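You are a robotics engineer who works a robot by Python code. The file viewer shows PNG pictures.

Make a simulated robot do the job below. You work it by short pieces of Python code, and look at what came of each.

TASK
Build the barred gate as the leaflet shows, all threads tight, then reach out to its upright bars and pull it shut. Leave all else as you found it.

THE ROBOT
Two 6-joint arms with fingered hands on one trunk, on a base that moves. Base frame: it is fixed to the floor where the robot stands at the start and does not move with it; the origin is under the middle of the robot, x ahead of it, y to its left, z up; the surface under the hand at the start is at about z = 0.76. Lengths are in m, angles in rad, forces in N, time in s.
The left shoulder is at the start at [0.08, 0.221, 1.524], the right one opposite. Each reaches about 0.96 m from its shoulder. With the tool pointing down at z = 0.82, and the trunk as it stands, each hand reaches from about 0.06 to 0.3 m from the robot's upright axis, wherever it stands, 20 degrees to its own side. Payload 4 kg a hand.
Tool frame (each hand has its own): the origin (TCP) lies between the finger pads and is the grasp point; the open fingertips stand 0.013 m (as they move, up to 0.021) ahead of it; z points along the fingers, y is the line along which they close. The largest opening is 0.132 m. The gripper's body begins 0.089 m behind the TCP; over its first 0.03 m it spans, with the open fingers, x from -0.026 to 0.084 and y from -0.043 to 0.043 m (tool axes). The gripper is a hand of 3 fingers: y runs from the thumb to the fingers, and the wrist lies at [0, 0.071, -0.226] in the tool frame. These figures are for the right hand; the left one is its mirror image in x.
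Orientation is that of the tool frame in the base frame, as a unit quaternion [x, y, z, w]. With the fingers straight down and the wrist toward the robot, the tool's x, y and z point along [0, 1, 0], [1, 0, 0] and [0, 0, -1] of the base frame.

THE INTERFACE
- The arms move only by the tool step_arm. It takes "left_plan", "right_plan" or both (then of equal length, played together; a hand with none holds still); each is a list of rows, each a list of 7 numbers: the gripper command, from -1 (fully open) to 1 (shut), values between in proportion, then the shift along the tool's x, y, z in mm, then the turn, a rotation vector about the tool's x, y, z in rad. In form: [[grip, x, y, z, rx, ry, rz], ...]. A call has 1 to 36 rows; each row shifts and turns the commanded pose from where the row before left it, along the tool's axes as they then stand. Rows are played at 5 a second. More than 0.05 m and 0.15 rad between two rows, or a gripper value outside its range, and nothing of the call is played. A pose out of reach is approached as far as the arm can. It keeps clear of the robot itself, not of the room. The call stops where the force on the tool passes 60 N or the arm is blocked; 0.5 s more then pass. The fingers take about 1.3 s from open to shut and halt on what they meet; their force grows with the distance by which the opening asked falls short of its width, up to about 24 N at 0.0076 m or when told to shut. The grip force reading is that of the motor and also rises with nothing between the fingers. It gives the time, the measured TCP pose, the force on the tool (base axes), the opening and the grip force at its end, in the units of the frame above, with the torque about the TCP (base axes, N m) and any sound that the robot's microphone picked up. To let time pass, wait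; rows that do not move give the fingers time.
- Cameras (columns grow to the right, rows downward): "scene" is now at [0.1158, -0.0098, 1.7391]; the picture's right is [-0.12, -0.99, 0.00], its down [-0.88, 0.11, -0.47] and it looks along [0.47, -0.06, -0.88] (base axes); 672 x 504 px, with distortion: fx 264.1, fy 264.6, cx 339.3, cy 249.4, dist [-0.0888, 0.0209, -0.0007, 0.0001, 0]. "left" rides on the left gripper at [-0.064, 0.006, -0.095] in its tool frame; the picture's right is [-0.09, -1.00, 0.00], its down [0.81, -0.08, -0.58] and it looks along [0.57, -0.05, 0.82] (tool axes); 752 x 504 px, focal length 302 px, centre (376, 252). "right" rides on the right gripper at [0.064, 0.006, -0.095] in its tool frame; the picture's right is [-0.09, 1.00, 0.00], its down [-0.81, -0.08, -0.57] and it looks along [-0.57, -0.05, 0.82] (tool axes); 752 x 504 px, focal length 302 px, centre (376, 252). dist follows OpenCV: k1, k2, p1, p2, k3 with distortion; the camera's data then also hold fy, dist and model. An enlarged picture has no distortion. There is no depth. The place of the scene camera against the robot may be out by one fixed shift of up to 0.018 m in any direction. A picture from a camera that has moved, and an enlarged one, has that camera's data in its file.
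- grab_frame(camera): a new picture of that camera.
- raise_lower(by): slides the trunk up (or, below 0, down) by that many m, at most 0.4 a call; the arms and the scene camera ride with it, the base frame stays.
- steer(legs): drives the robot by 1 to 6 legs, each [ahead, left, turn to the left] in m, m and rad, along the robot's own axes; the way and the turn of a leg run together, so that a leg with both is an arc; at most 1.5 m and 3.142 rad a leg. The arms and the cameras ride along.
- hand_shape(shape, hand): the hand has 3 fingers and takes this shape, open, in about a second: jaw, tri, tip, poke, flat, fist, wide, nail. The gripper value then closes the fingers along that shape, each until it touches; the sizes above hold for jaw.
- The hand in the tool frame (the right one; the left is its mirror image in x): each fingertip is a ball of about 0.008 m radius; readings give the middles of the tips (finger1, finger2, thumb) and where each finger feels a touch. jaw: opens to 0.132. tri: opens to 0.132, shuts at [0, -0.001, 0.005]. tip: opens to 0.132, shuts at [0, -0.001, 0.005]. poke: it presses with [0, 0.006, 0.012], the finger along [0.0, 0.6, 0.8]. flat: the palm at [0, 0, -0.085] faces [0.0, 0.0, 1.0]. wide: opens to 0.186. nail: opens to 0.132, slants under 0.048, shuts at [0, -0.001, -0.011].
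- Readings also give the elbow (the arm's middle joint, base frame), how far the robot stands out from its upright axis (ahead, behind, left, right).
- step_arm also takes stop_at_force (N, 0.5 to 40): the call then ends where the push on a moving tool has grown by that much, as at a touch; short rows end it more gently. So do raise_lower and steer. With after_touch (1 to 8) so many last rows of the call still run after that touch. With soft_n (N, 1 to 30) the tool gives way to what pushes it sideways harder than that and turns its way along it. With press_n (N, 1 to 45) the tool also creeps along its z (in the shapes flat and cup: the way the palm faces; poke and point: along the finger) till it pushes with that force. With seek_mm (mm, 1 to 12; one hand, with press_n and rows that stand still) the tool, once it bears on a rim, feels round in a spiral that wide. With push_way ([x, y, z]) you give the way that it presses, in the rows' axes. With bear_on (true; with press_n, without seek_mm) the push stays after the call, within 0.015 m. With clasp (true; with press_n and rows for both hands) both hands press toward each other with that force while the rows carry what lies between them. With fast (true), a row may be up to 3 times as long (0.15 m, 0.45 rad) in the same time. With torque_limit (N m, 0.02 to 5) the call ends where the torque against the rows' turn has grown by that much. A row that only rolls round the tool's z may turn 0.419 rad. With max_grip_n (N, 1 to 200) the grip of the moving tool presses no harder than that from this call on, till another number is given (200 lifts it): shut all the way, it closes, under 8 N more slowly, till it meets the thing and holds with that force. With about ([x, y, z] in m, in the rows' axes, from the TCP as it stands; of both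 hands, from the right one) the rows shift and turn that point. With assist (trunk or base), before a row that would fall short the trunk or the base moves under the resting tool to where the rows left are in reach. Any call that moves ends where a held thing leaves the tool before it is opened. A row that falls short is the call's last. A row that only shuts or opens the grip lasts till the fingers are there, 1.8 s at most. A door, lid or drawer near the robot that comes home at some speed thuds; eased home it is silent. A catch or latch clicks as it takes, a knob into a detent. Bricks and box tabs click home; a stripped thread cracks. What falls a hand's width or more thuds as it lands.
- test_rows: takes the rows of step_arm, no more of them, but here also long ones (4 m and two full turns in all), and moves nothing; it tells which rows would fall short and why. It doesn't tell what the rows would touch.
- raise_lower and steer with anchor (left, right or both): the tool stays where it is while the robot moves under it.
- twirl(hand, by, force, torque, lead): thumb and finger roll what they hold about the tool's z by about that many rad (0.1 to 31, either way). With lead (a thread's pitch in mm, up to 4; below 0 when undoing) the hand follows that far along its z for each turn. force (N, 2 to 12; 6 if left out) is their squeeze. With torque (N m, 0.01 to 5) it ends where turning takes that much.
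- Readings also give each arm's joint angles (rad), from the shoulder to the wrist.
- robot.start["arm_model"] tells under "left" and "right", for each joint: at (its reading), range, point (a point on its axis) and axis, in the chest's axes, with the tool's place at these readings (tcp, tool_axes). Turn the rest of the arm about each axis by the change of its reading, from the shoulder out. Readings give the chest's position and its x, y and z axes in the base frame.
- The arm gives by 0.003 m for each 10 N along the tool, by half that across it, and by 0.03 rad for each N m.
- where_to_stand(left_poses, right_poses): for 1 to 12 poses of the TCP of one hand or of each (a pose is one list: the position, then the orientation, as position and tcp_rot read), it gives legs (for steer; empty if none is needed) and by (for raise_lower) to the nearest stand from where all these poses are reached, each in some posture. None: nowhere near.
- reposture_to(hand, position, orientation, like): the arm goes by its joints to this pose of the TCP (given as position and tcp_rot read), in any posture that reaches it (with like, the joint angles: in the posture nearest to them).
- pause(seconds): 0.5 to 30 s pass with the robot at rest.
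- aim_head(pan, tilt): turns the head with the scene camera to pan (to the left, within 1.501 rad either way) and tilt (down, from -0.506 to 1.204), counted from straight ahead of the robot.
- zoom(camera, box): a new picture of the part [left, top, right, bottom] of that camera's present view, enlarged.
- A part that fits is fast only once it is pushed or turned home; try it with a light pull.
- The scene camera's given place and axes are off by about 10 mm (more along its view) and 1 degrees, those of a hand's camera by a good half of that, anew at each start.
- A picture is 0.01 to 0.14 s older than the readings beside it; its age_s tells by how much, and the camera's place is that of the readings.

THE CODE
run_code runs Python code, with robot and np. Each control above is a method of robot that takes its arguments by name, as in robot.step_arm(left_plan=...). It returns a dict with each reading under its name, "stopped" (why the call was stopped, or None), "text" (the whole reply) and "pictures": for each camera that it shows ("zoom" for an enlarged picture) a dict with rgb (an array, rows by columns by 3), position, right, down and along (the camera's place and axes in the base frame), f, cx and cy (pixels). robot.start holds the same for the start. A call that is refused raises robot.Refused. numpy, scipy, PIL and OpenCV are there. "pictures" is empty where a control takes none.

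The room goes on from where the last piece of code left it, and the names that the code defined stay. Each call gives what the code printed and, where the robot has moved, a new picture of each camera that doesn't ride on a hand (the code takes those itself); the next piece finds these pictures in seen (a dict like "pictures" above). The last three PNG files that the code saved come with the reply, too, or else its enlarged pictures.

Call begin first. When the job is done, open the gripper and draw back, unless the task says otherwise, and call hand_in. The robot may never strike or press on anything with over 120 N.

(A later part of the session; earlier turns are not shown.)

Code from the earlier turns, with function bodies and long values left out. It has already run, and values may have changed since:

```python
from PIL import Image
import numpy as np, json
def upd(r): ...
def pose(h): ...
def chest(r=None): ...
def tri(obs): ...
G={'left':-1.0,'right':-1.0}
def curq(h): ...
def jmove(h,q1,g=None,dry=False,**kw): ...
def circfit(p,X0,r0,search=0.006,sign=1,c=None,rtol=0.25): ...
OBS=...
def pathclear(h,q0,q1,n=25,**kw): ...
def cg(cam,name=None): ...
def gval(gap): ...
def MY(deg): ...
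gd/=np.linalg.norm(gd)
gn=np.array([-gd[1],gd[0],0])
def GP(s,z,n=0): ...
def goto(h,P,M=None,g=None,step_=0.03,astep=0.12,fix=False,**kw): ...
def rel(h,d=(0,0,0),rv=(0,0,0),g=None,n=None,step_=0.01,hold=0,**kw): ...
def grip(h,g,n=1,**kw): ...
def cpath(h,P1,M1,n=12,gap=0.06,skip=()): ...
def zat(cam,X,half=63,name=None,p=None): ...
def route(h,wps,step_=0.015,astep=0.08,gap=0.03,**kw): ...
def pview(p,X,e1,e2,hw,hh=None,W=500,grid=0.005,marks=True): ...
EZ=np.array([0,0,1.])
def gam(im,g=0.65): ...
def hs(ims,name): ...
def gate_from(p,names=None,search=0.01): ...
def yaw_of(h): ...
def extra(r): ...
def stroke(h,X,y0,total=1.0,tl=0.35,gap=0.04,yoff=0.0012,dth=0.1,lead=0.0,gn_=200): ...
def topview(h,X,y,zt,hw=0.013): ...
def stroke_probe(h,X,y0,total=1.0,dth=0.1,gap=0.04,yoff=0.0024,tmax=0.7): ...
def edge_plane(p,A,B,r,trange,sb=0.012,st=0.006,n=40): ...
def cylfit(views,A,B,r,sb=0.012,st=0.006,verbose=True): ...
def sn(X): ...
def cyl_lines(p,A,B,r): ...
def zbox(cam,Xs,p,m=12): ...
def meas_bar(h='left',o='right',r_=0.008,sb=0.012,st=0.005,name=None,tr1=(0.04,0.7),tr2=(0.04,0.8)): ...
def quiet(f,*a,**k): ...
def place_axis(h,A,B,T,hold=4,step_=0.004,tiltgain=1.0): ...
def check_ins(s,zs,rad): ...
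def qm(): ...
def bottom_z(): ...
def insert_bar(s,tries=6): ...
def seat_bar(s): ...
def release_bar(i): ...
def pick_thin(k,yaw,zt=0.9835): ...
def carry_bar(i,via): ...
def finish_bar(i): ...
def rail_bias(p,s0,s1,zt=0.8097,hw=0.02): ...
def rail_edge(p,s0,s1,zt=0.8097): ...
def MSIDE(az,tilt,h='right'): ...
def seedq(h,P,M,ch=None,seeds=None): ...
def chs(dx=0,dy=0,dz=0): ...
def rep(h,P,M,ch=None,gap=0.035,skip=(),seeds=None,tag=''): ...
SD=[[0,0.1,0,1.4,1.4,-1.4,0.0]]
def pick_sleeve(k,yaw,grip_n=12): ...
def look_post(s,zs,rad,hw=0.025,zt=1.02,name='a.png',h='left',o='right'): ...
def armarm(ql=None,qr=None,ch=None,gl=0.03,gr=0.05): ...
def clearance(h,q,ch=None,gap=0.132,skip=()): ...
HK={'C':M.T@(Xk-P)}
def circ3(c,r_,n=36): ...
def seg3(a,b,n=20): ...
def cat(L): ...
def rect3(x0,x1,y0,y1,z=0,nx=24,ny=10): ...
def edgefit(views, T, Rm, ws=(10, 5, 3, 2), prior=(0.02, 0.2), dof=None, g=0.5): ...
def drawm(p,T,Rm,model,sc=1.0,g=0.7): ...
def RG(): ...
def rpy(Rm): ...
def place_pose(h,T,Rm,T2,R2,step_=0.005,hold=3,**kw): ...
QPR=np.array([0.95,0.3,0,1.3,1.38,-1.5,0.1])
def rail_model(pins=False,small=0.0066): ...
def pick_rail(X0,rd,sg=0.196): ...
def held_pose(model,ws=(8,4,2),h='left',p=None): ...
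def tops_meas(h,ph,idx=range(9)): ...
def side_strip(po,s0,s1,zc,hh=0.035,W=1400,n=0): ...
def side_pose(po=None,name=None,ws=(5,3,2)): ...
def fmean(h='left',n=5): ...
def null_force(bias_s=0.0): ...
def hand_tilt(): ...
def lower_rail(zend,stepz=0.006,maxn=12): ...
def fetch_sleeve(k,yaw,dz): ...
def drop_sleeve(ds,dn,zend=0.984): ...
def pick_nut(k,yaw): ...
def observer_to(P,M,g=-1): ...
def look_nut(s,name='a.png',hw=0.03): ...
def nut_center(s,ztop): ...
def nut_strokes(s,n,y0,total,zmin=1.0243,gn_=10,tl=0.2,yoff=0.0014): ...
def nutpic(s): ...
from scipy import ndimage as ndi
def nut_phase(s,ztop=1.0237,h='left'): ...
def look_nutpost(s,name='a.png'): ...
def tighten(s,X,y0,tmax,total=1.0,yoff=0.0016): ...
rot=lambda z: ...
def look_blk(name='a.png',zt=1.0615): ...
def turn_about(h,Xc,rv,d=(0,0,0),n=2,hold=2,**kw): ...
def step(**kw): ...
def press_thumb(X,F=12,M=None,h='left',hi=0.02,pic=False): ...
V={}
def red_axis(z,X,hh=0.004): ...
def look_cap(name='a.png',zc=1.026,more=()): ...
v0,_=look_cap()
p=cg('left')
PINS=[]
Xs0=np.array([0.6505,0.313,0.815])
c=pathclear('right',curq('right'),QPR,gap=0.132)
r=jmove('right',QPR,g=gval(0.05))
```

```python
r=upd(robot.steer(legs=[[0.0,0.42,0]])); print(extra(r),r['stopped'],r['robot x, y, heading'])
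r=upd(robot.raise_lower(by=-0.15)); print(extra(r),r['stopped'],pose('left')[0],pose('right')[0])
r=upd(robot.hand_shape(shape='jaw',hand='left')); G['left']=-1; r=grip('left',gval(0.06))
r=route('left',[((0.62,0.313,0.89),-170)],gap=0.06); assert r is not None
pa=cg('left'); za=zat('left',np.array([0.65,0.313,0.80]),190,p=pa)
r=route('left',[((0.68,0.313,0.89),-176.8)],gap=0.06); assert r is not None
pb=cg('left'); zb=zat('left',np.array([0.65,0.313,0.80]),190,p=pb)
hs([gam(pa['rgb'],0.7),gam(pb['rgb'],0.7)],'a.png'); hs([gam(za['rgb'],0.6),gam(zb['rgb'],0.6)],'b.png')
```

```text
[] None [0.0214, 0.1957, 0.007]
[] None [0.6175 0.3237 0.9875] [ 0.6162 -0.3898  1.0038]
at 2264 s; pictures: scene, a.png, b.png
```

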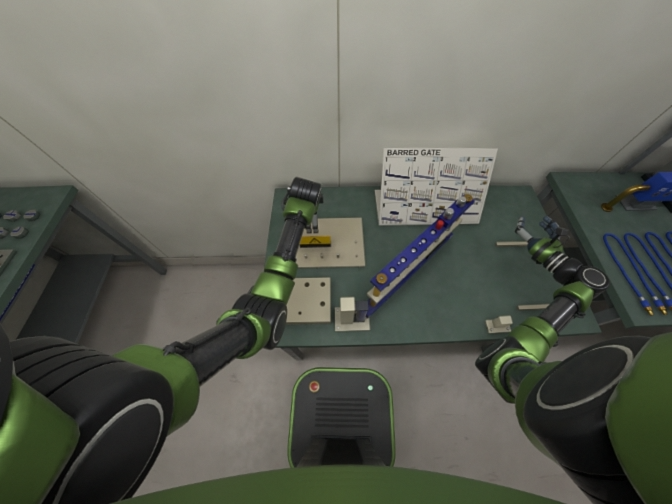

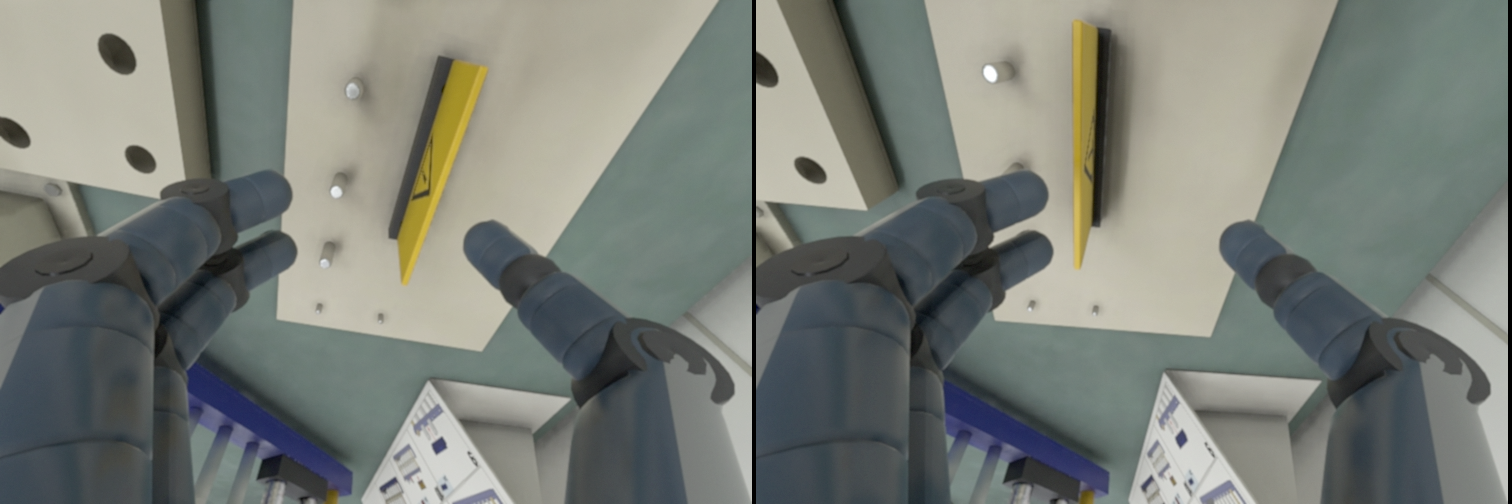

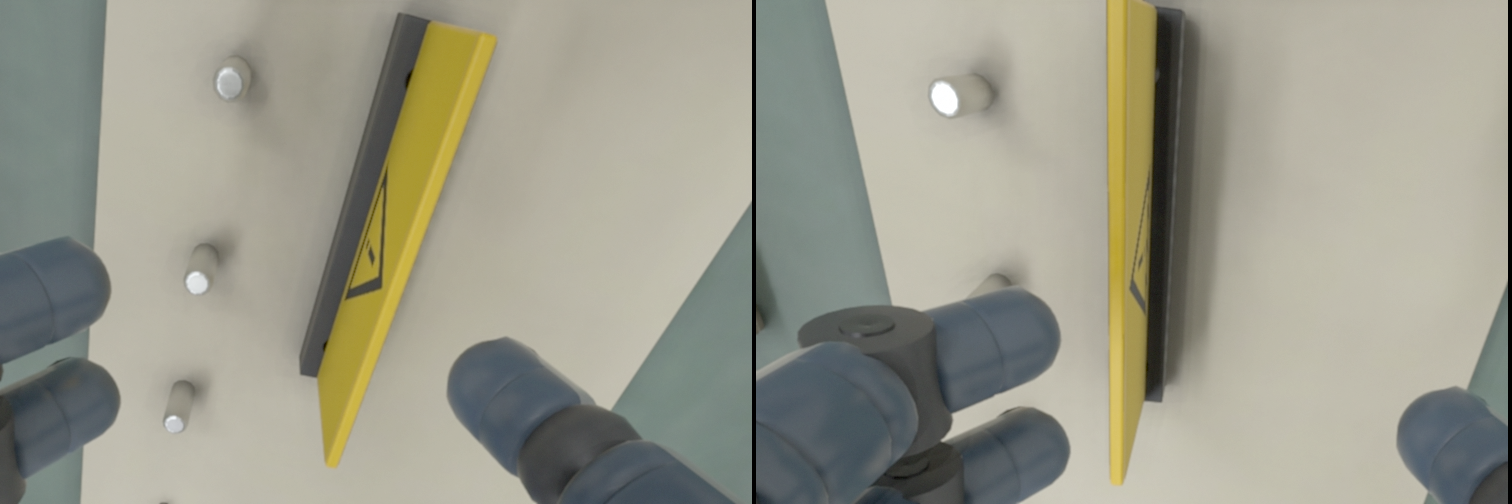

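```python
b,c,a=V['b'][2],V['c'][2],V['a'][2]
F1=tri([(za,326,466),(zb,355,485),(b,150,287),(c,150,300),(a,102,55)]); F2=tri([(za,338,467),(zb,367,485),(b,152,296),(c,152,308),(a,105,78)])
N1=tri([(za,481,32),(b,689,266),(c,622,287)]); N2=tri([(za,497,37),(b,689,279),(c,622,296)])
print(F1,F2,N1,N2,sep='\n')
print('foot far -x',tri([(za,300,374),(b,174,194),(c,193,192),(a,126,31)])); print('foot near -x',tri([(za,399,13),(b,603,178),(c,578,181)])); print('foot far +x',tri([(zb,406,402),(a,137,114)]))
Xm=(F1[0]+F2[0]+N1[0]+N2[0])/4; ex=(F1[0]+F2[0]-N1[0]-N2[0])/2; print(Xm,np.linalg.norm(ex),np.degrees(np.arctan2(ex[1],ex[0])))
ex[2]=0; ex/=np.linalg.norm(ex); ey=np.cross(EZ,ex)
hs([gam(pview(c,np.array([*Xm[:2],0.80])-0.002*ey,ex,EZ,0.07,0.04,W=750),0.6),gam(pview(c,np.array([*Xm[:2],0.80])-0.009*ey,ex,EZ,0.07,0.04,W=750),0.6)],'a.png')
```

```text
(array([0.6518, 0.2539, 0.8351]), array([0.0012, 0.0015, 0.0014, 0.0005, 0.0007]))
(array([0.6552, 0.2537, 0.8337]), array([0.0009, 0.0016, 0.0014, 0.0007, 0.0006]))
(array([0.6461, 0.3729, 0.8334]), array([0.0008, 0.0006, 0.0008]))
(array([0.6488, 0.3731, 0.8343]), array([0.0002, 0.0007, 0.0008]))
foot far -x (array([0.6449, 0.2532, 0.7813]), array([0.0006, 0.0012, 0.0004, 0.0007]))
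foot near -x (array([0.638 , 0.3721, 0.7836]), array([0.0017, 0.0011, 0.0009]))
foot far +x (array([0.6622, 0.2527, 0.7822]), array([0.0005, 0.0005]))
[0.6505 0.3134 0.8341] 0.11936143242327805 -87.05706029874315
at 2264 s; pictures: a.png
```

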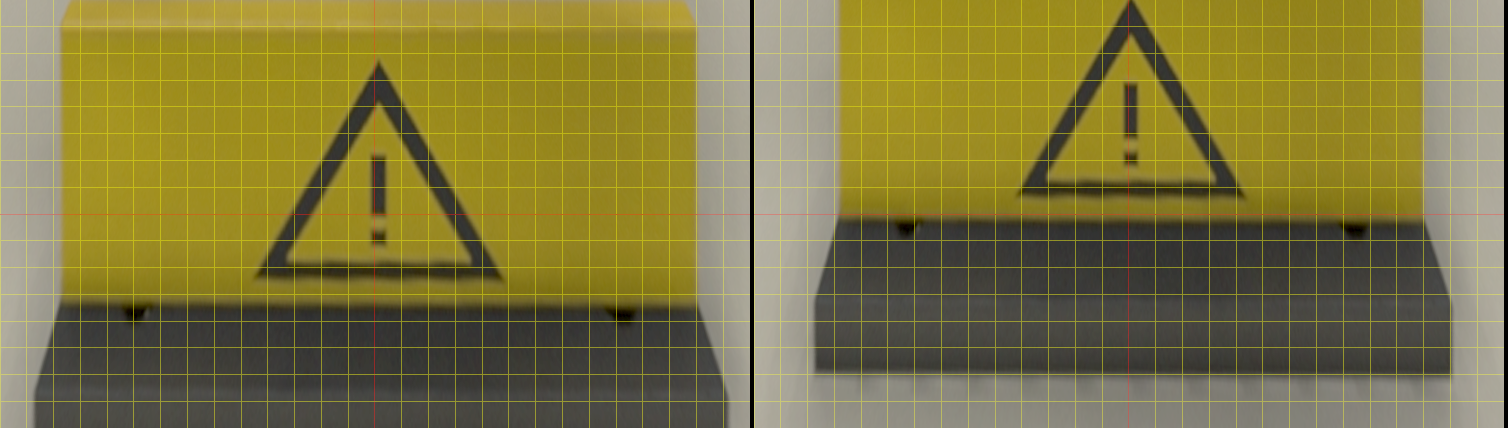

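```python
ys=np.degrees(np.arctan2(ex[1],ex[0])); Ms=MY(ys-90); print(Ms[:,0],ex)
r=grip('left',gval(0.032))
tgt=np.array([Xm[0],Xm[1],0.809]); print(cpath('left',tgt,Ms,gap=0.032,skip=('sign','signtop')))
r=goto('left',tgt+[0,0,0.055],Ms,step_=0.012); r=goto('left',tgt+[0,0,0.055],Ms)
MTOP=cat(rect3(-0.0592,0.0592,-0.002,0.002,0,30,3))
Rs=np.array([ex,ey,EZ]).T
p=cg('left'); T,Rm,st=edgefit([(p,MTOP)],Xm,Rs,ws=(4,2),dof=[1,1,0,0,0,1]); P,M=pose('left'); print(M.T@(T-P)*1000,np.degrees(np.arctan2(Rm[1,0],Rm[0,0])),yaw_of('left')+90,st)
hs([drawm(p,T,Rm,MTOP)],'a.png')
```

```text
[ 0.0513 -0.9987  0.    ] [ 0.0513 -0.9987  0.    ]
(np.float64(0.0), (np.float64(0.03399982664545065), 'table'), array([-0.2203,  0.3242,  0.    ,  1.2084, -0.2224, -0.8654, -2.7889]))
[-1.0259  1.3269 28.9719] -87.31379371014752 -86.92103493674279 (66, 0.26, 0.82)
at 2268 s; pictures: scene, a.png
```

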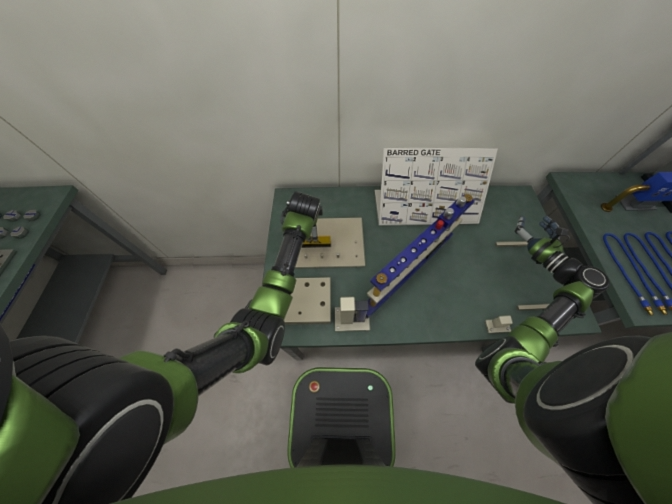

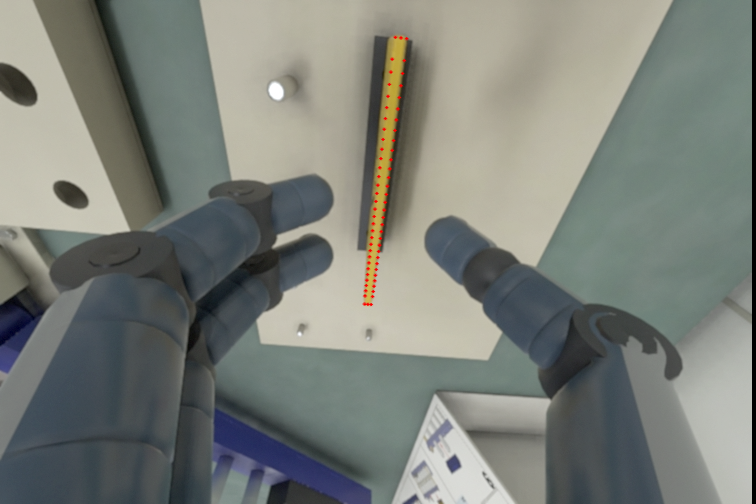

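```python
tgt=np.array([T[0],T[1],0.809]); Ms=MY(-177.2)
r=goto('left',tgt,Ms,step_=0.005,stop_at_force=2); print(r['stopped']); r=goto('left',tgt,Ms)
r=grip('left',gval(0.016)); r=grip('left',gval(0.016),n=2)
p=cg('left'); T,Rm,st=edgefit([(p,MTOP)],T,Rm,ws=(6,3,2),dof=[1,1,0,0,0,1]); P,M=pose('left'); d=M.T@(T-P); print(d*1000,np.degrees(np.arctan2(Rm[1,0],Rm[0,0])),yaw_of('left')+90,st,r['left_fingertips'])
if abs(d[1]+0.0003)>0.0005: r=rel('left',M[:,1]*(d[1]+0.0003),n=1,hold=2)
r=grip('left',1,max_grip_n=6); r=grip('left',1,n=3); print(r['left_finger_gap'],r['left_grasp_force'],r['left_force'],r['left_fingertips'],r.get('left_touch'))
r=grip('left',1,n=4,max_grip_n=18); print(r['left_finger_gap'],r['left_grasp_force'],r['left_force'],r['left_fingertips'],r.get('left_touch'))
p=cg('left'); T,Rm,st=edgefit([(p,MTOP)],T,Rm,ws=(6,3,2),dof=[1,1,0,0,0,1]); P,M=pose('left'); print(M.T@(T-P)*1000,np.degrees(np.arctan2(Rm[1,0],Rm[0,0])),st)
HK['C']=M.T@(T-P); HK['R']=M.T@Rm; i0=drawm(p,T,Rm,MTOP)
r=rel('left',[0,0,0.018],step_=0.003,stop_at_force=5); print(r['left_force'],extra(r)); r=rel('left',[0,0,0.05],step_=0.01); print(r['left_force'],r.get('left_touch'))
P,M=pose('left'); hs([i0,drawm(cg('left'),P+M@HK['C'],M@HK['R'],MTOP)],'a.png')
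```

```text
None
[  0.1359  -0.5189 -23.9213] -85.99409382507277 -87.40697867030153 (65, 0.81, 0.48) [[-0.0114, 0.0156, 0.0047], [0.0119, 0.0165, 0.0047], [-0.0004, -0.0172, 0.0047]]
0.0 5.6 [-0.8, 0.0, -0.2] [[-0.012, 0.0083, 0.0053], [0.0126, 0.0082, 0.0052], [-0.0001, -0.009, 0.0034]] [[-0.0121, 0.0019, 0.0046], [0.0119, 0.0019, 0.005], [-0.0005, -0.0021, 0.0042]]
0.0 17.7 [0.3, 0.5, -0.2] [[-0.012, 0.0074, 0.005], [0.0127, 0.0073, 0.0047], [0.0003, -0.0081, 0.0043]] [[-0.0105, 0.0019, 0.0052], [0.0113, 0.0019, 0.0054], [-0.0004, -0.0017, 0.0036]]
[ -0.7567   0.475  -26.3264] -87.64630892856917 (66, 0.3, 0.73)
[0.1, -0.5, -0.8] []
[-0.5, -0.5, -1.0] [[-0.012, 0.0015, 0.0055], [0.012, 0.0017, 0.0047], [-0.0003, -0.0028, 0.0041]]
at 2279 s; pictures: scene, a.png
```

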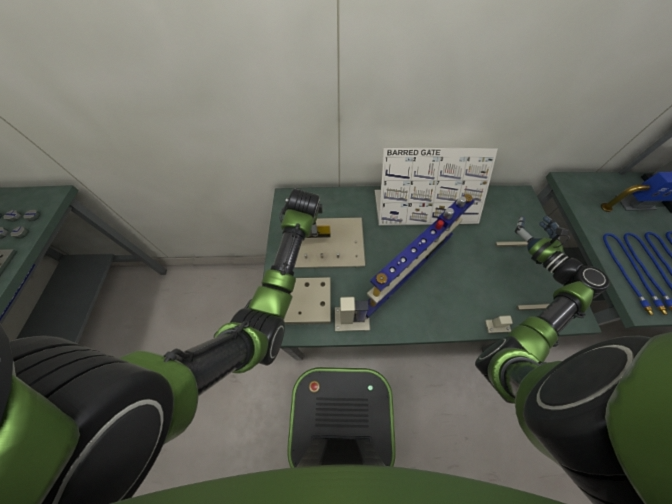

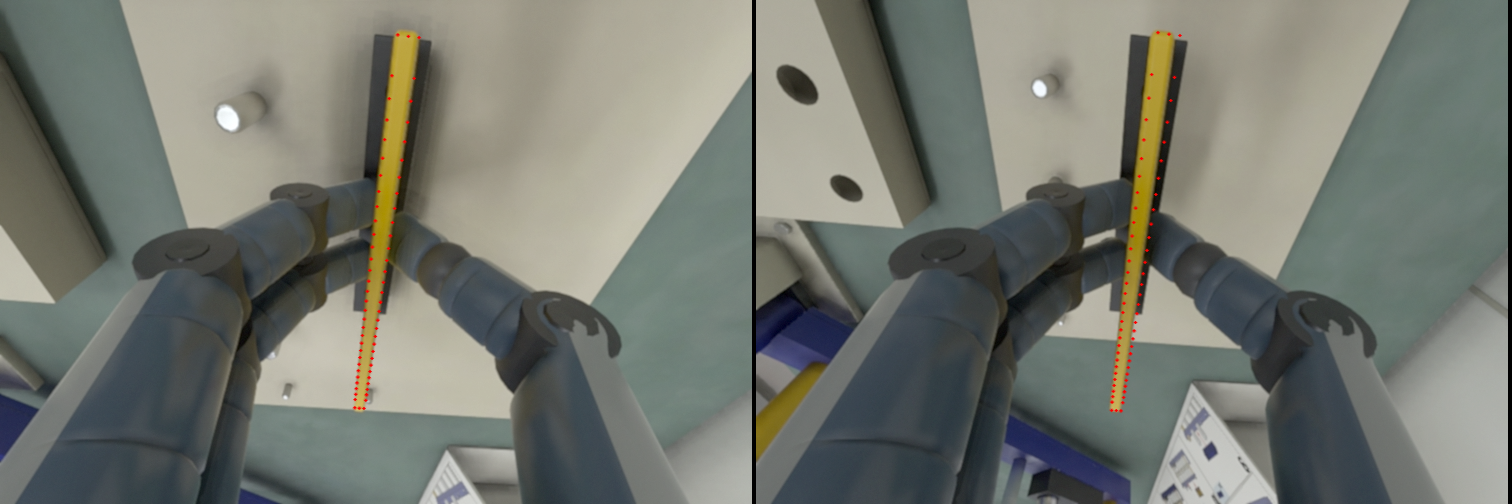

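```python
r=route('left',[((0.65,0.32,0.93),-172),((0.53,0.44,0.985),-145)],gap=0.01); assert r is not None
r=upd(robot.raise_lower(by=0.15)); print(extra(r),r['stopped'],pose('left')[0],r.get('left_touch'))
assert pose('left')[0][2]>1.125
print([ (clearance('left',curq('left'),chs(0,-0.42*t,0),gap=0.01),clearance('right',curq('right'),chs(0,-0.42*t,0),gap=0.05)) for t in (0.3,0.6,1)])
r=upd(robot.steer(legs=[[0.0,-0.42,0]])); print(extra(r),r['stopped'],r['robot x, y, heading'],pose('left')[0],r.get('left_touch'))
ql=rep('left',GP(0.1125,1.048),MY(-135.9),gap=0.02)
for az,tl,P in [(45,-3,GP(0.1125,0.985,-0.125)),(55,0,GP(0.13,0.985,-0.125)),(70,0,GP(0.25,0.985,-0.12))]:
    q=rep('right',P,MSIDE(az,tl),gap=0.132,seeds=SD,tag=str(az)); print(armarm(ql=ql,qr=q,gl=0.03,gr=0.132))
```

```text
[] None [0.5298 0.4413 1.1344] [[-0.0108, 0.0018, 0.0047], [0.0125, 0.0031, 0.0053], [0.0003, -0.0018, 0.0043]]
[((np.float64(0.22985516073242926), 'toprail', 3), (np.float64(0.2880669732022575), 'leaftop', 2)), ((np.float64(0.15398129806668956), 'toprail', 0), (np.float64(0.34283509516553545), 'wall')), ((np.float64(0.10145774038620553), 'toprail', 0), (np.float64(0.34283509516553545), 'wall'))]
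[] None [0.0246, -0.2179, 0.004] [0.532  0.0297 1.1342] [[-0.0122, 0.002, 0.0053], [0.0112, 0.0024, 0.0048], [0.0002, -0.0023, 0.004]]
    left [0.488 0.022 1.048] [-0.1  -0.09  0.    1.98 -0.52 -1.42 -2.33] 0.0 0.016 ('toprail', 2)
   45 right [ 0.398 -0.065  0.985] [-0.71 -0.12  0.    1.08  2.15 -0.97 -0.85] 0.0 0.091 ('toprail', 0)
(0.102, [3, 0])
   55 right [ 0.41  -0.077  0.985] [-0.51 -0.08  0.    1.08  1.81 -1.21 -0.61] 0.0 0.078 ('toprail', 0)
(0.102, [0, 0])
   70 right [ 0.498 -0.16   0.985] [-0.1   0.31  0.    0.57  1.42 -1.76 -0.71] 0.0 0.055 ('toprail', 0)
(0.127, [3, 2])
at 2288 s; pictures: scene
```

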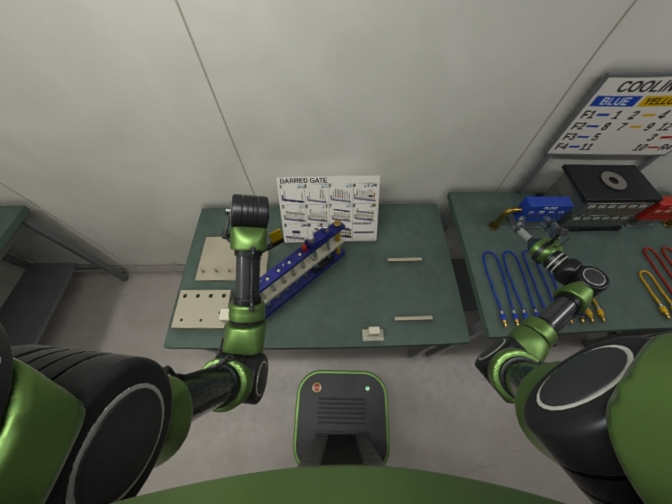

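```python
OBS.pop('sign'); OBS.pop('signtop')
r=observer_to(GP(0.1125,0.985,-0.125),MSIDE(45,-3)); print(extra(r))
r=route('left',[(GP(0.1125,1.11),-135.9),(GP(0.1125,1.075),-135.9)],gap=0.01,step_=0.008); assert r is not None
def look_sign(name='a.png',zc=1.03):
    po=cg('right'); p=cg('left')
    sv=side_strip(po,0.04,0.185,zc,hh=0.025,W=1450)
    z1=zat('left',GP(0.058,1.025),90,p=p); z2=zat('left',GP(0.168,1.025),63,p=p)
    Image.fromarray(gam(sv,0.7)).save(name); hs([gam(z1['rgb'],0.6),gam(z2['rgb'],0.6)],'b.png'); return po,p,z1,z2
po,p,z1,z2=look_sign(); hs([gam(p['rgb'],0.7),gam(po['rgb'],0.8)],'c.png')
```

```text
right [ 0.398 -0.065  0.985] [-0.71 -0.12  0.    1.08  2.15 -0.97 -0.85] 0.0 0.091 ('toprail', 0)
(np.float64(0.03491470366270005), 'B6', 2) (0.171, [0, 0])
path n 27 min [ 0.3983 -0.8017  0.985 ] max [ 0.6981 -0.0649  1.1583]
[]
at 2299 s; pictures: scene, a.png, b.png, c.png
```

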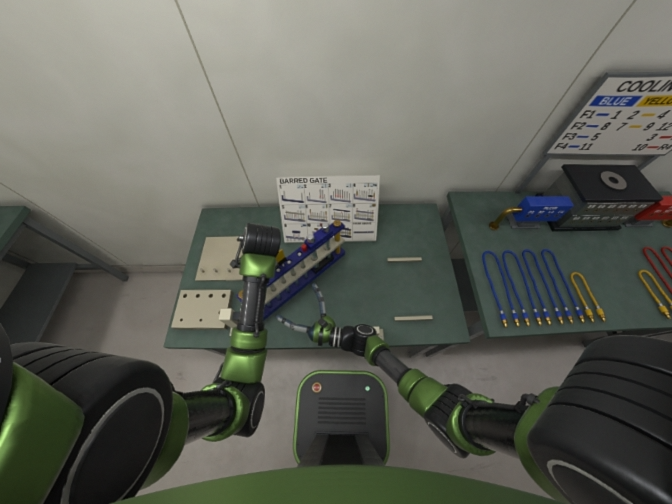

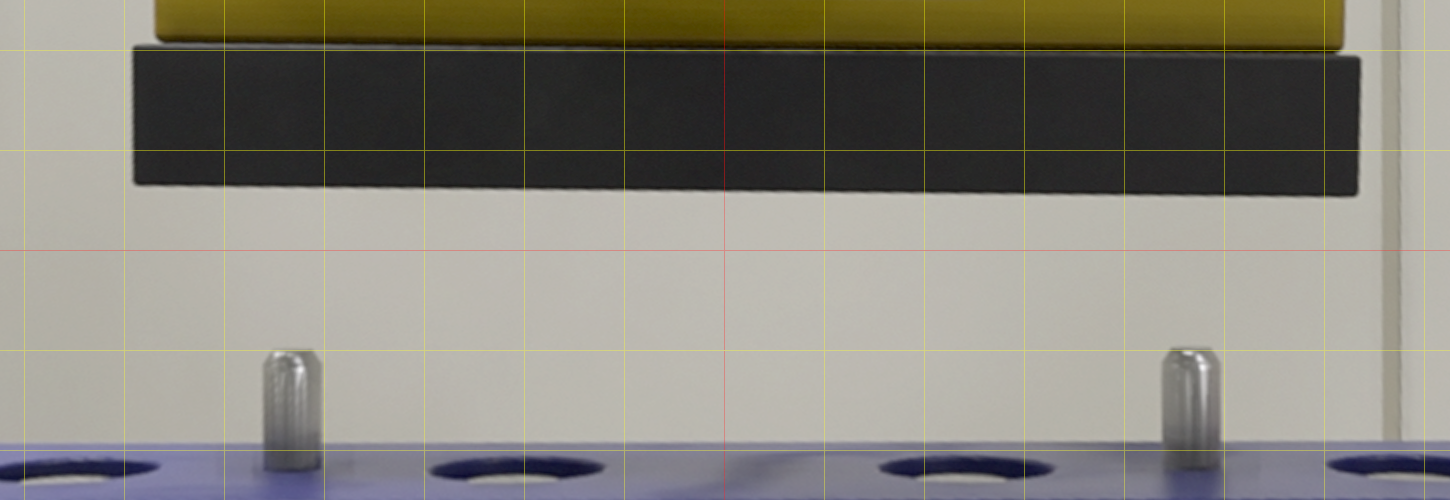

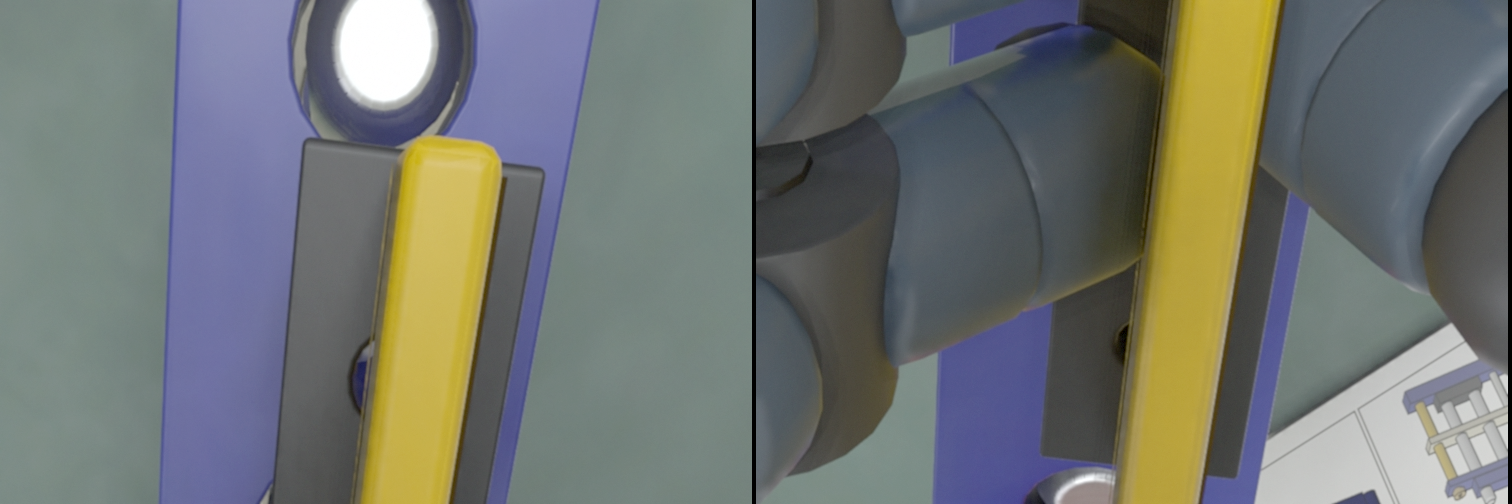

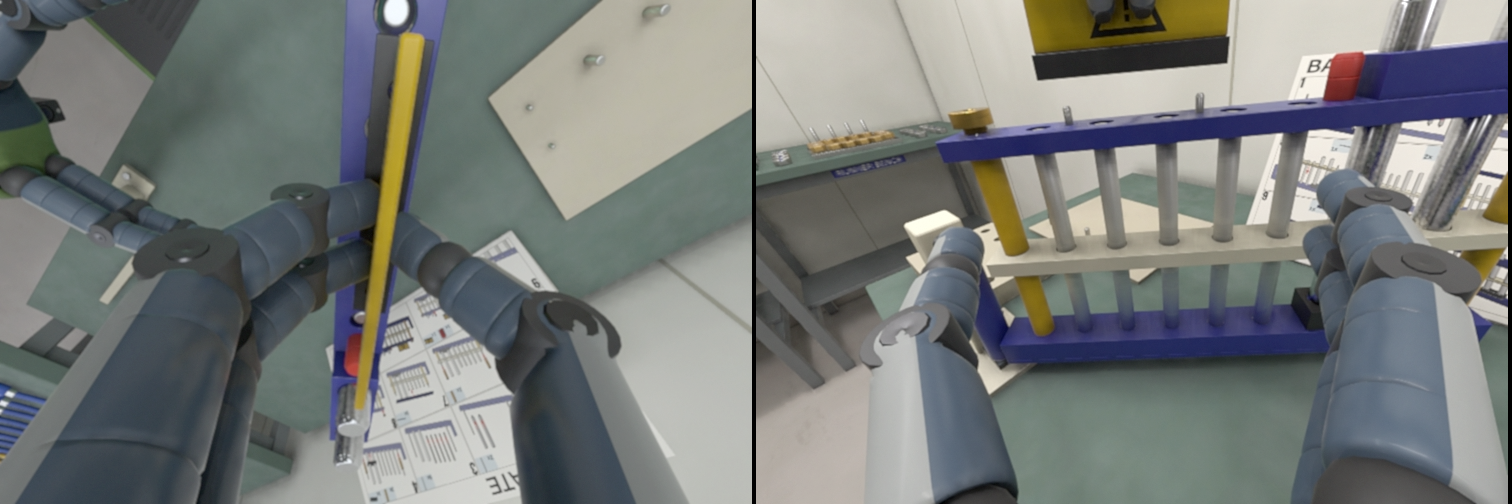

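```python
def edges_n(z,s,zz,hw=0.025,hs_=0.003):
    im=pview(z,GP(s,zz),gn,gd,hw,hs_,W=1000,marks=False).astype(float); pr=im.mean(0); g=np.linalg.norm(ndi.gaussian_filter1d(pr,2,axis=0,order=1),axis=1)
    from scipy.signal import find_peaks
    i,_=find_peaks(g,height=0.8,distance=12); return [(round((k+0.5-500)*hw*2,2),round(g[k],1)) for k in i]
def sign_n(z1,z2,zf):
    for tag,z,s in (('near',z1,0.060),('far',z2,0.166)):
        print(tag,'rail',edges_n(z,s,1.009)); print(tag,'foot',edges_n(z,s,zf))
    print('top near',edges_n(z1,0.058,zf+0.05,hw=0.008,hs_=0.002))
zf=pose('left')[0][2]-0.0255; print(zf); sign_n(z1,z2,zf)
hs([gam(pview(z1,GP(0.06,1.009),gn,gd,0.025,0.02,W=370),0.6),gam(pview(z1,GP(0.06,zf),gn,gd,0.025,0.02,W=370),0.6),gam(pview(z2,GP(0.175,1.009),gn,gd,0.025,0.02,W=370),0.6),gam(pview(z2,GP(0.165,zf),gn,gd,0.025,0.02,W=370),0.6)],'a.png')
```

```text
1.051
near rail [(np.float64(-20.28), np.float64(8.1)), (np.float64(-7.43), np.float64(15.5)), (np.float64(1.88), np.float64(5.9)), (np.float64(2.78), np.float64(11.6)), (np.float64(4.48), np.float64(2.9)), (np.float64(10.73), np.float64(2.8)), (np.float64(11.98), np.float64(3.0)), (np.float64(12.82), np.float64(23.2)), (np.float64(17.12), np.float64(10.6)), (np.float64(19.28), np.float64(8.6))]
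near foot [(np.float64(-16.23), np.float64(8.4)), (np.float64(-6.93), np.float64(15.7)), (np.float64(-1.42), np.float64(0.8)), (np.float64(-0.12), np.float64(4.9)), (np.float64(0.52), np.float64(13.4)), (np.float64(1.78), np.float64(3.9)), (np.float64(6.28), np.float64(3.3)), (np.float64(7.22), np.float64(3.7)), (np.float64(7.82), np.float64(26.1)), (np.float64(10.98), np.float64(11.4)), (np.float64(12.52), np.float64(9.2))]
far rail [(np.float64(-0.78), np.float64(1.0)), (np.float64(1.18), np.float64(3.9)), (np.float64(1.78), np.float64(8.7)), (np.float64(2.88), np.float64(5.5)), (np.float64(3.88), np.float64(2.6)), (np.float64(10.38), np.float64(1.0)), (np.float64(11.48), np.float64(4.5)), (np.float64(12.23), np.float64(16.9)), (np.float64(12.82), np.float64(4.4)), (np.float64(16.88), np.float64(1.4))]
far foot [(np.float64(-21.28), np.float64(2.1)), (np.float64(-20.08), np.float64(4.9)), (np.float64(-16.48), np.float64(8.3)), (np.float64(-7.28), np.float64(8.1)), (np.float64(-0.82), np.float64(7.2)), (np.float64(0.52), np.float64(7.1)), (np.float64(1.38), np.float64(2.3)), (np.float64(6.02), np.float64(1.5)), (np.float64(7.32), np.float64(24.8)), (np.float64(10.32), np.float64(12.6)), (np.float64(12.28), np.float64(14.4)), (np.float64(13.02), np.float64(1.2)), (np.float64(14.28), np.float64(2.0)), (np.float64(14.98), np.float64(2.2)), (np.float64(18.53), np.float64(0.9)), (np.float64(20.28), np.float64(0.8)), (np.float64(23.22), np.float64(1.3))]
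top near [(np.float64(-6.25), np.float64(13.0)), (np.float64(-2.5), np.float64(5.7)), (np.float64(-2.14), np.float64(9.7)), (np.float64(-1.45), np.float64(2.3)), (np.float64(1.05), np.float64(2.1)), (np.float64(1.54), np.float64(2.4)), (np.float64(1.9), np.float64(20.4)), (np.float64(2.12), np.float64(6.2)), (np.float64(3.62), np.float64(9.2)), (np.float64(4.49), np.float64(7.7))]
at 2299 s; pictures: a.png
```

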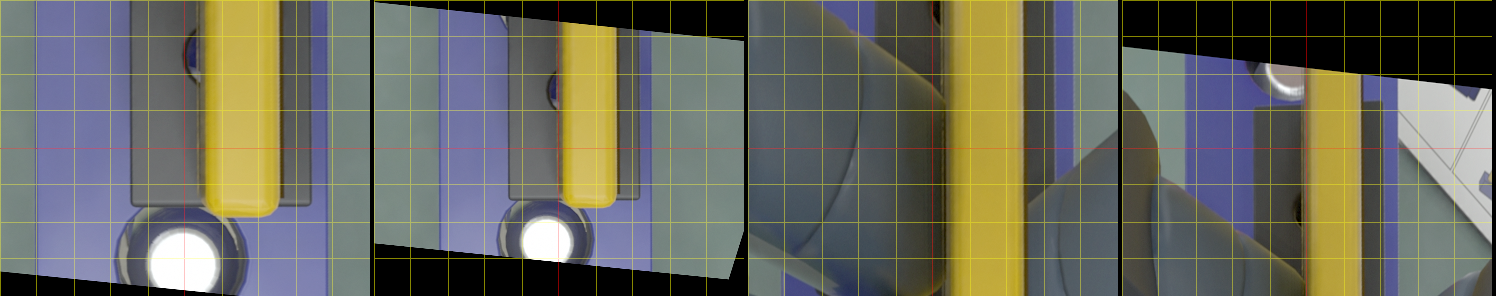

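```python
r=turn_about('left',GP(0.1125,zf,0.002),-gd*np.radians(2.5)-gn*np.radians(0.7),d=-0.0024*gn-0.0004*gd+[0,0,-0.004],n=3,hold=2)
r=rel('left',[0,0,-0.0085],step_=0.002,hold=2,stop_at_force=2); print(extra(r))
def sign_meas():
    zf=pose('left')[0][2]-0.0255; po=cg('right'); p=cg('left')
    sv=side_strip(po,0.04,0.185,1.025,hh=0.02,W=1450); Image.fromarray(gam(sv,0.7)).save('a.png')
    z1=zat('left',GP(0.058,zf),90,p=p); z2=zat('left',GP(0.168,zf),63,p=p)
    f=lambda L:[(float(a),float(b)) for a,b in L if b>4]
    print('zf',zf); print('near rail',f(edges_n(z1,0.058,1.009))); print('near foot',f(edges_n(z1,0.06,zf))); print('far rail',f(edges_n(z2,0.19,1.009))); print('far foot',f(edges_n(z2,0.166,zf))); print('top',f(edges_n(z1,0.058,zf+0.05,hw=0.008,hs_=0.002)))
    hs([gam(z1['rgb'],0.6),gam(z2['rgb'],0.6)],'b.png')
sign_meas()
```

```text
[]
zf 1.0385
near rail [(-20.38, 9.0), (-10.73, 14.4), (-1.52, 12.2), (7.62, 23.2), (11.82, 9.3), (19.48, 8.3)]
near foot [(-16.68, 9.2), (-8.98, 13.6), (-1.72, 12.9), (5.58, 24.5), (8.88, 9.0), (14.88, 8.5)]
far rail [(-20.72, 6.1), (-9.98, 6.0), (-1.23, 10.1), (-0.22, 6.0), (8.48, 22.4), (12.52, 9.5), (19.08, 7.5)]
far foot [(-21.68, 6.2), (-16.92, 8.7), (-8.43, 7.0), (-1.48, 10.6), (-0.62, 6.4), (6.22, 24.3), (9.48, 10.4), (14.58, 7.3)]
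top [(-6.09, 11.0), (-2.04, 8.3), (1.99, 19.1), (2.22, 5.4), (3.83, 7.5), (7.18, 7.1)]
at 2302 s; pictures: scene, a.png, b.png
```

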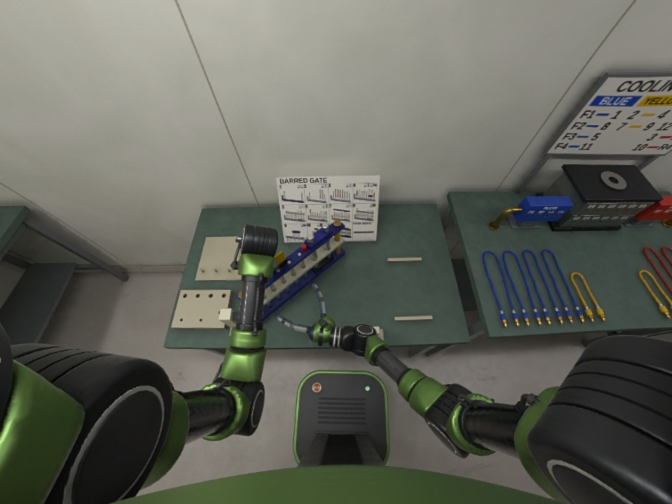

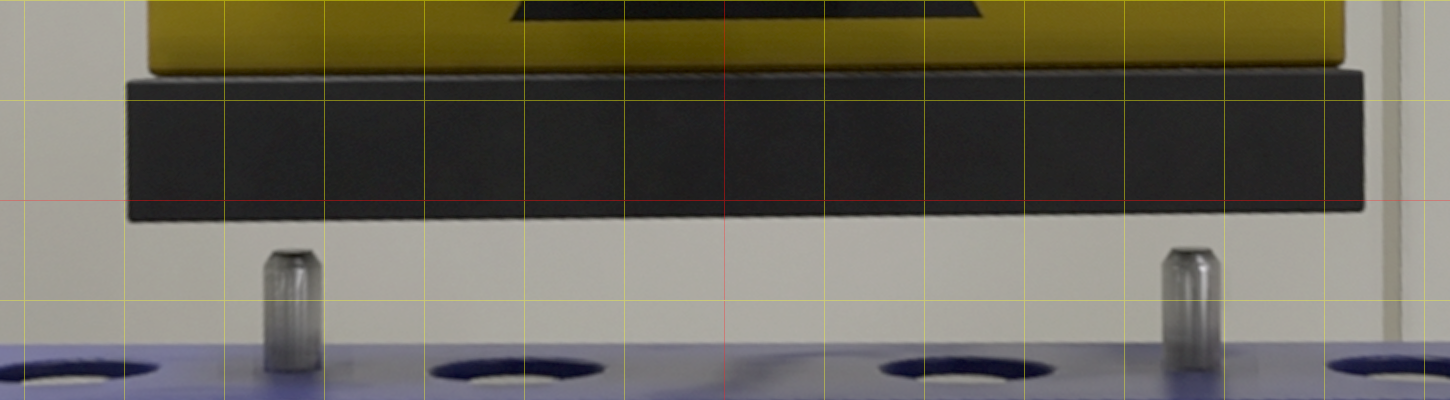

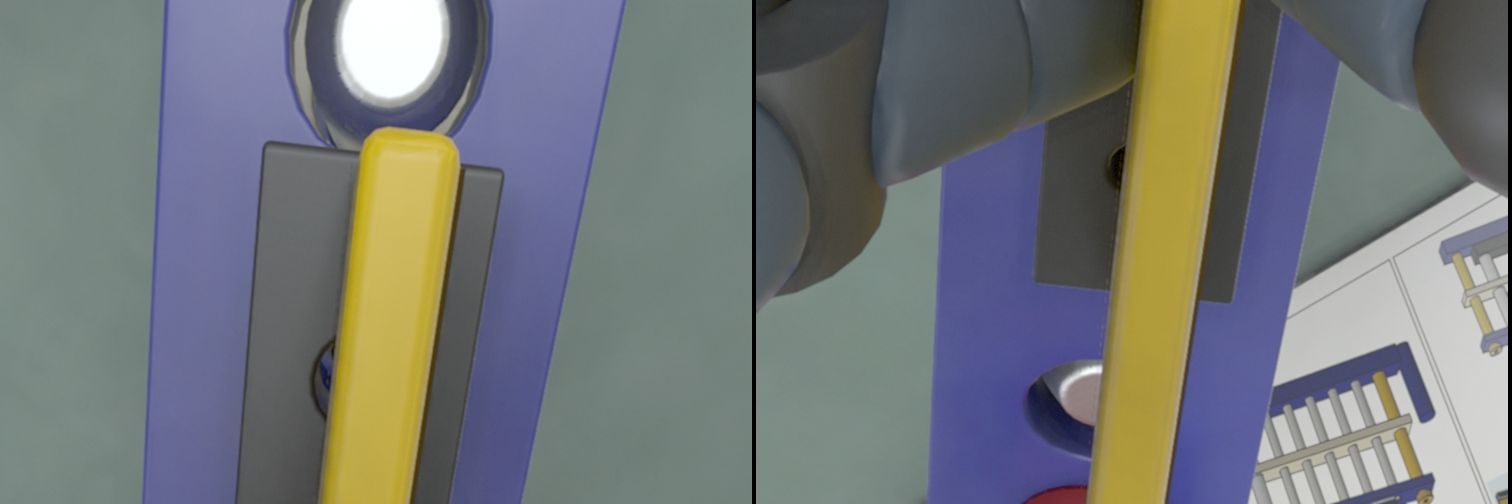

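```python
r=turn_about('left',GP(0.1125,1.025,0.0),-EZ*np.radians(0.45)+gn*np.radians(0.3),d=-0.0008*gn-0.0004*gd+[0,0,-0.001],n=2,hold=2)
r=rel('left',[0,0,-0.009],step_=0.001,stop_at_force=2.5); print(pose('left')[0],r['left_force'],r['left_moment'],extra(r))
sign_meas()
```

```text
[0.486  0.0214 1.0524] [-0.7, 0.4, 0.0] [0.01, 0.01, -0.01] []
zf 1.0269
near rail [(-21.62, 10.3), (-12.12, 13.5), (-4.38, 20.4), (4.38, 24.4), (8.88, 8.8), (18.18, 9.1)]
near foot [(-19.33, 10.3), (-11.12, 12.6), (-4.38, 20.8), (3.18, 25.6), (7.08, 8.3), (15.08, 9.0)]
far rail [(-21.92, 7.4), (-12.38, 4.5), (-4.68, 11.2), (-3.92, 4.8), (4.08, 21.6), (8.43, 7.2), (17.82, 8.9)]
far foot [(-24.83, 5.3), (-19.58, 8.1), (-11.32, 5.7), (-4.62, 11.5), (-3.98, 5.5), (2.92, 22.7), (6.68, 9.1), (14.82, 7.5)]
top [(-4.7, 6.3), (-4.42, 14.8), (-0.15, 19.5), (0.07, 5.3), (2.01, 7.0), (6.52, 7.4)]
at 2305 s; pictures: scene, a.png, b.png
```

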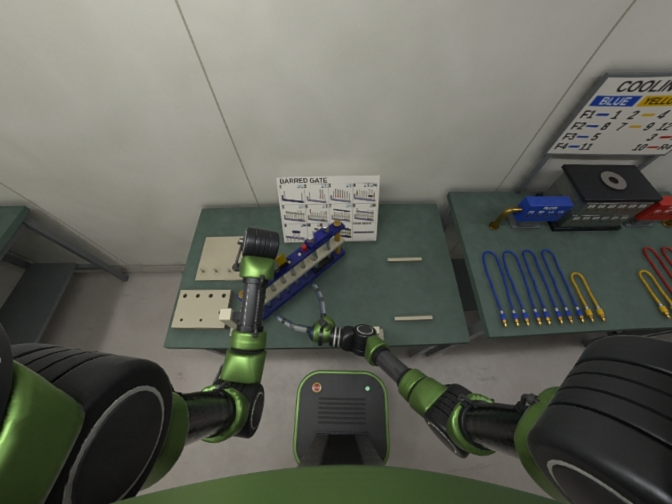

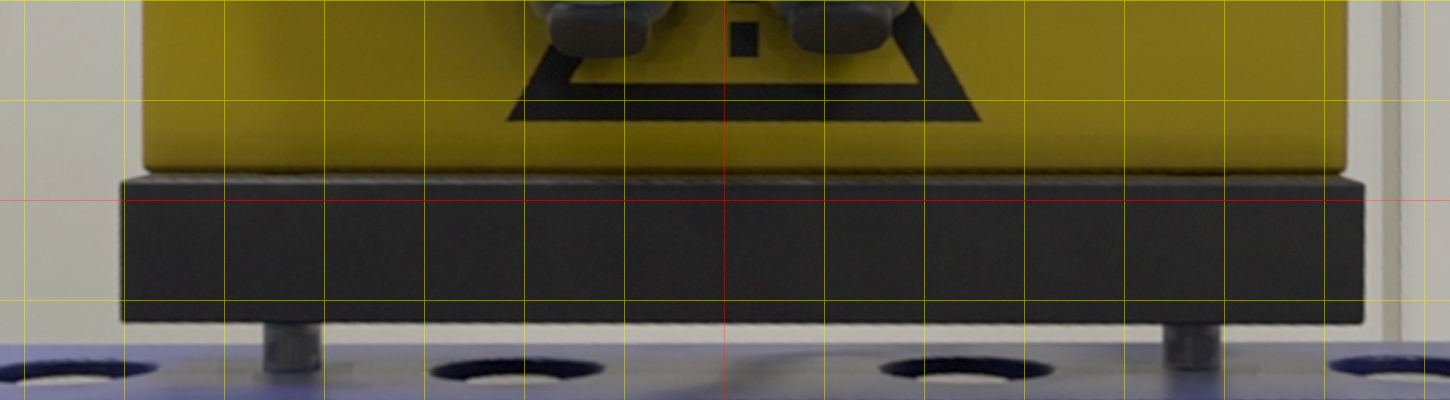

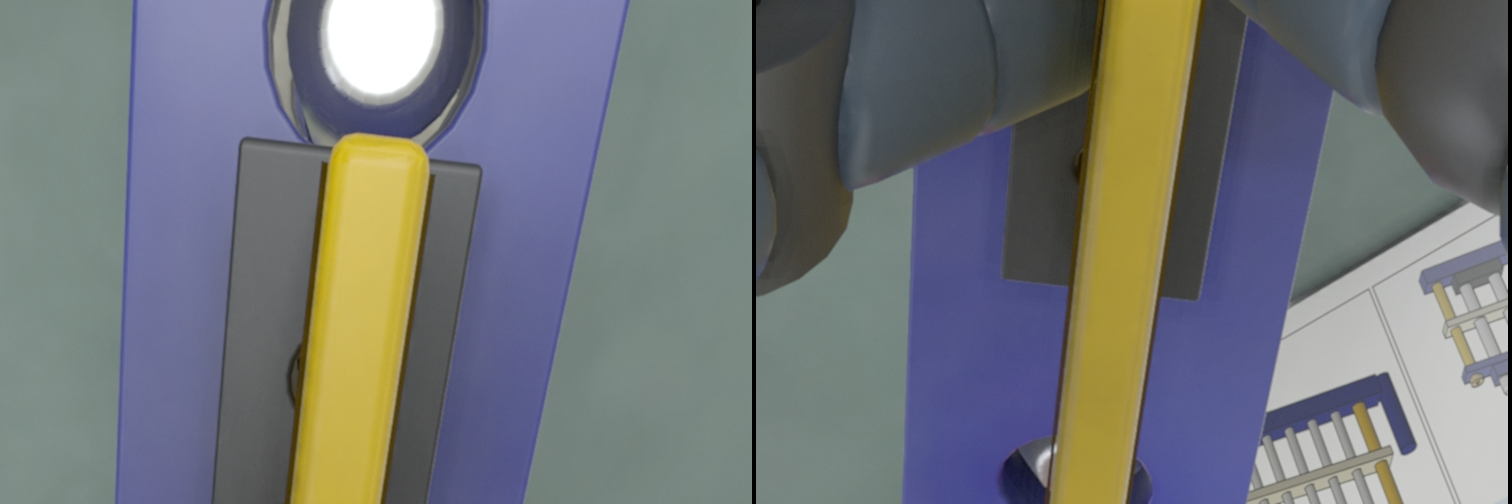

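```python
r=rel('left',[0,0,-0.009],step_=0.001,stop_at_force=6); print(pose('left')[0],r['left_force'],r['left_moment'],extra(r))
s0=side_strip(cg('right'),0.04,0.185,1.025,hh=0.02,W=1450)
r=grip('left',1,n=6,press_n=9); print(pose('left')[0],r['left_force'],extra(r))
r=rel('left',[0,0,0.006],step_=0.0005,stop_at_force=13); print('pull',pose('left')[0],r['left_force'],extra(r))
s1=side_strip(cg('right'),0.04,0.185,1.025,hh=0.02,W=1450)
Image.fromarray(np.vstack([gam(s0,0.7),gam(s1,0.7)])).save('a.png')
```

```text
SOUND 2307.2 heard: snap
[0.4857 0.0212 1.0476] [0.0, 2.2, 0.9] [0.02, -0.01, 0.02] ['heard: snap', "stopped in row 9 (left hand): the force on the tool changed by as much as was asked; the commanded pose now lies on the row's line, as far along as the tool got"]
[0.4867 0.0215 1.0475] [1.6, 2.8, 6.4] []
pull [0.4844 0.0214 1.048 ] [0.7, 0.8, -5.1] []
at 2311 s; pictures: scene, a.png
```

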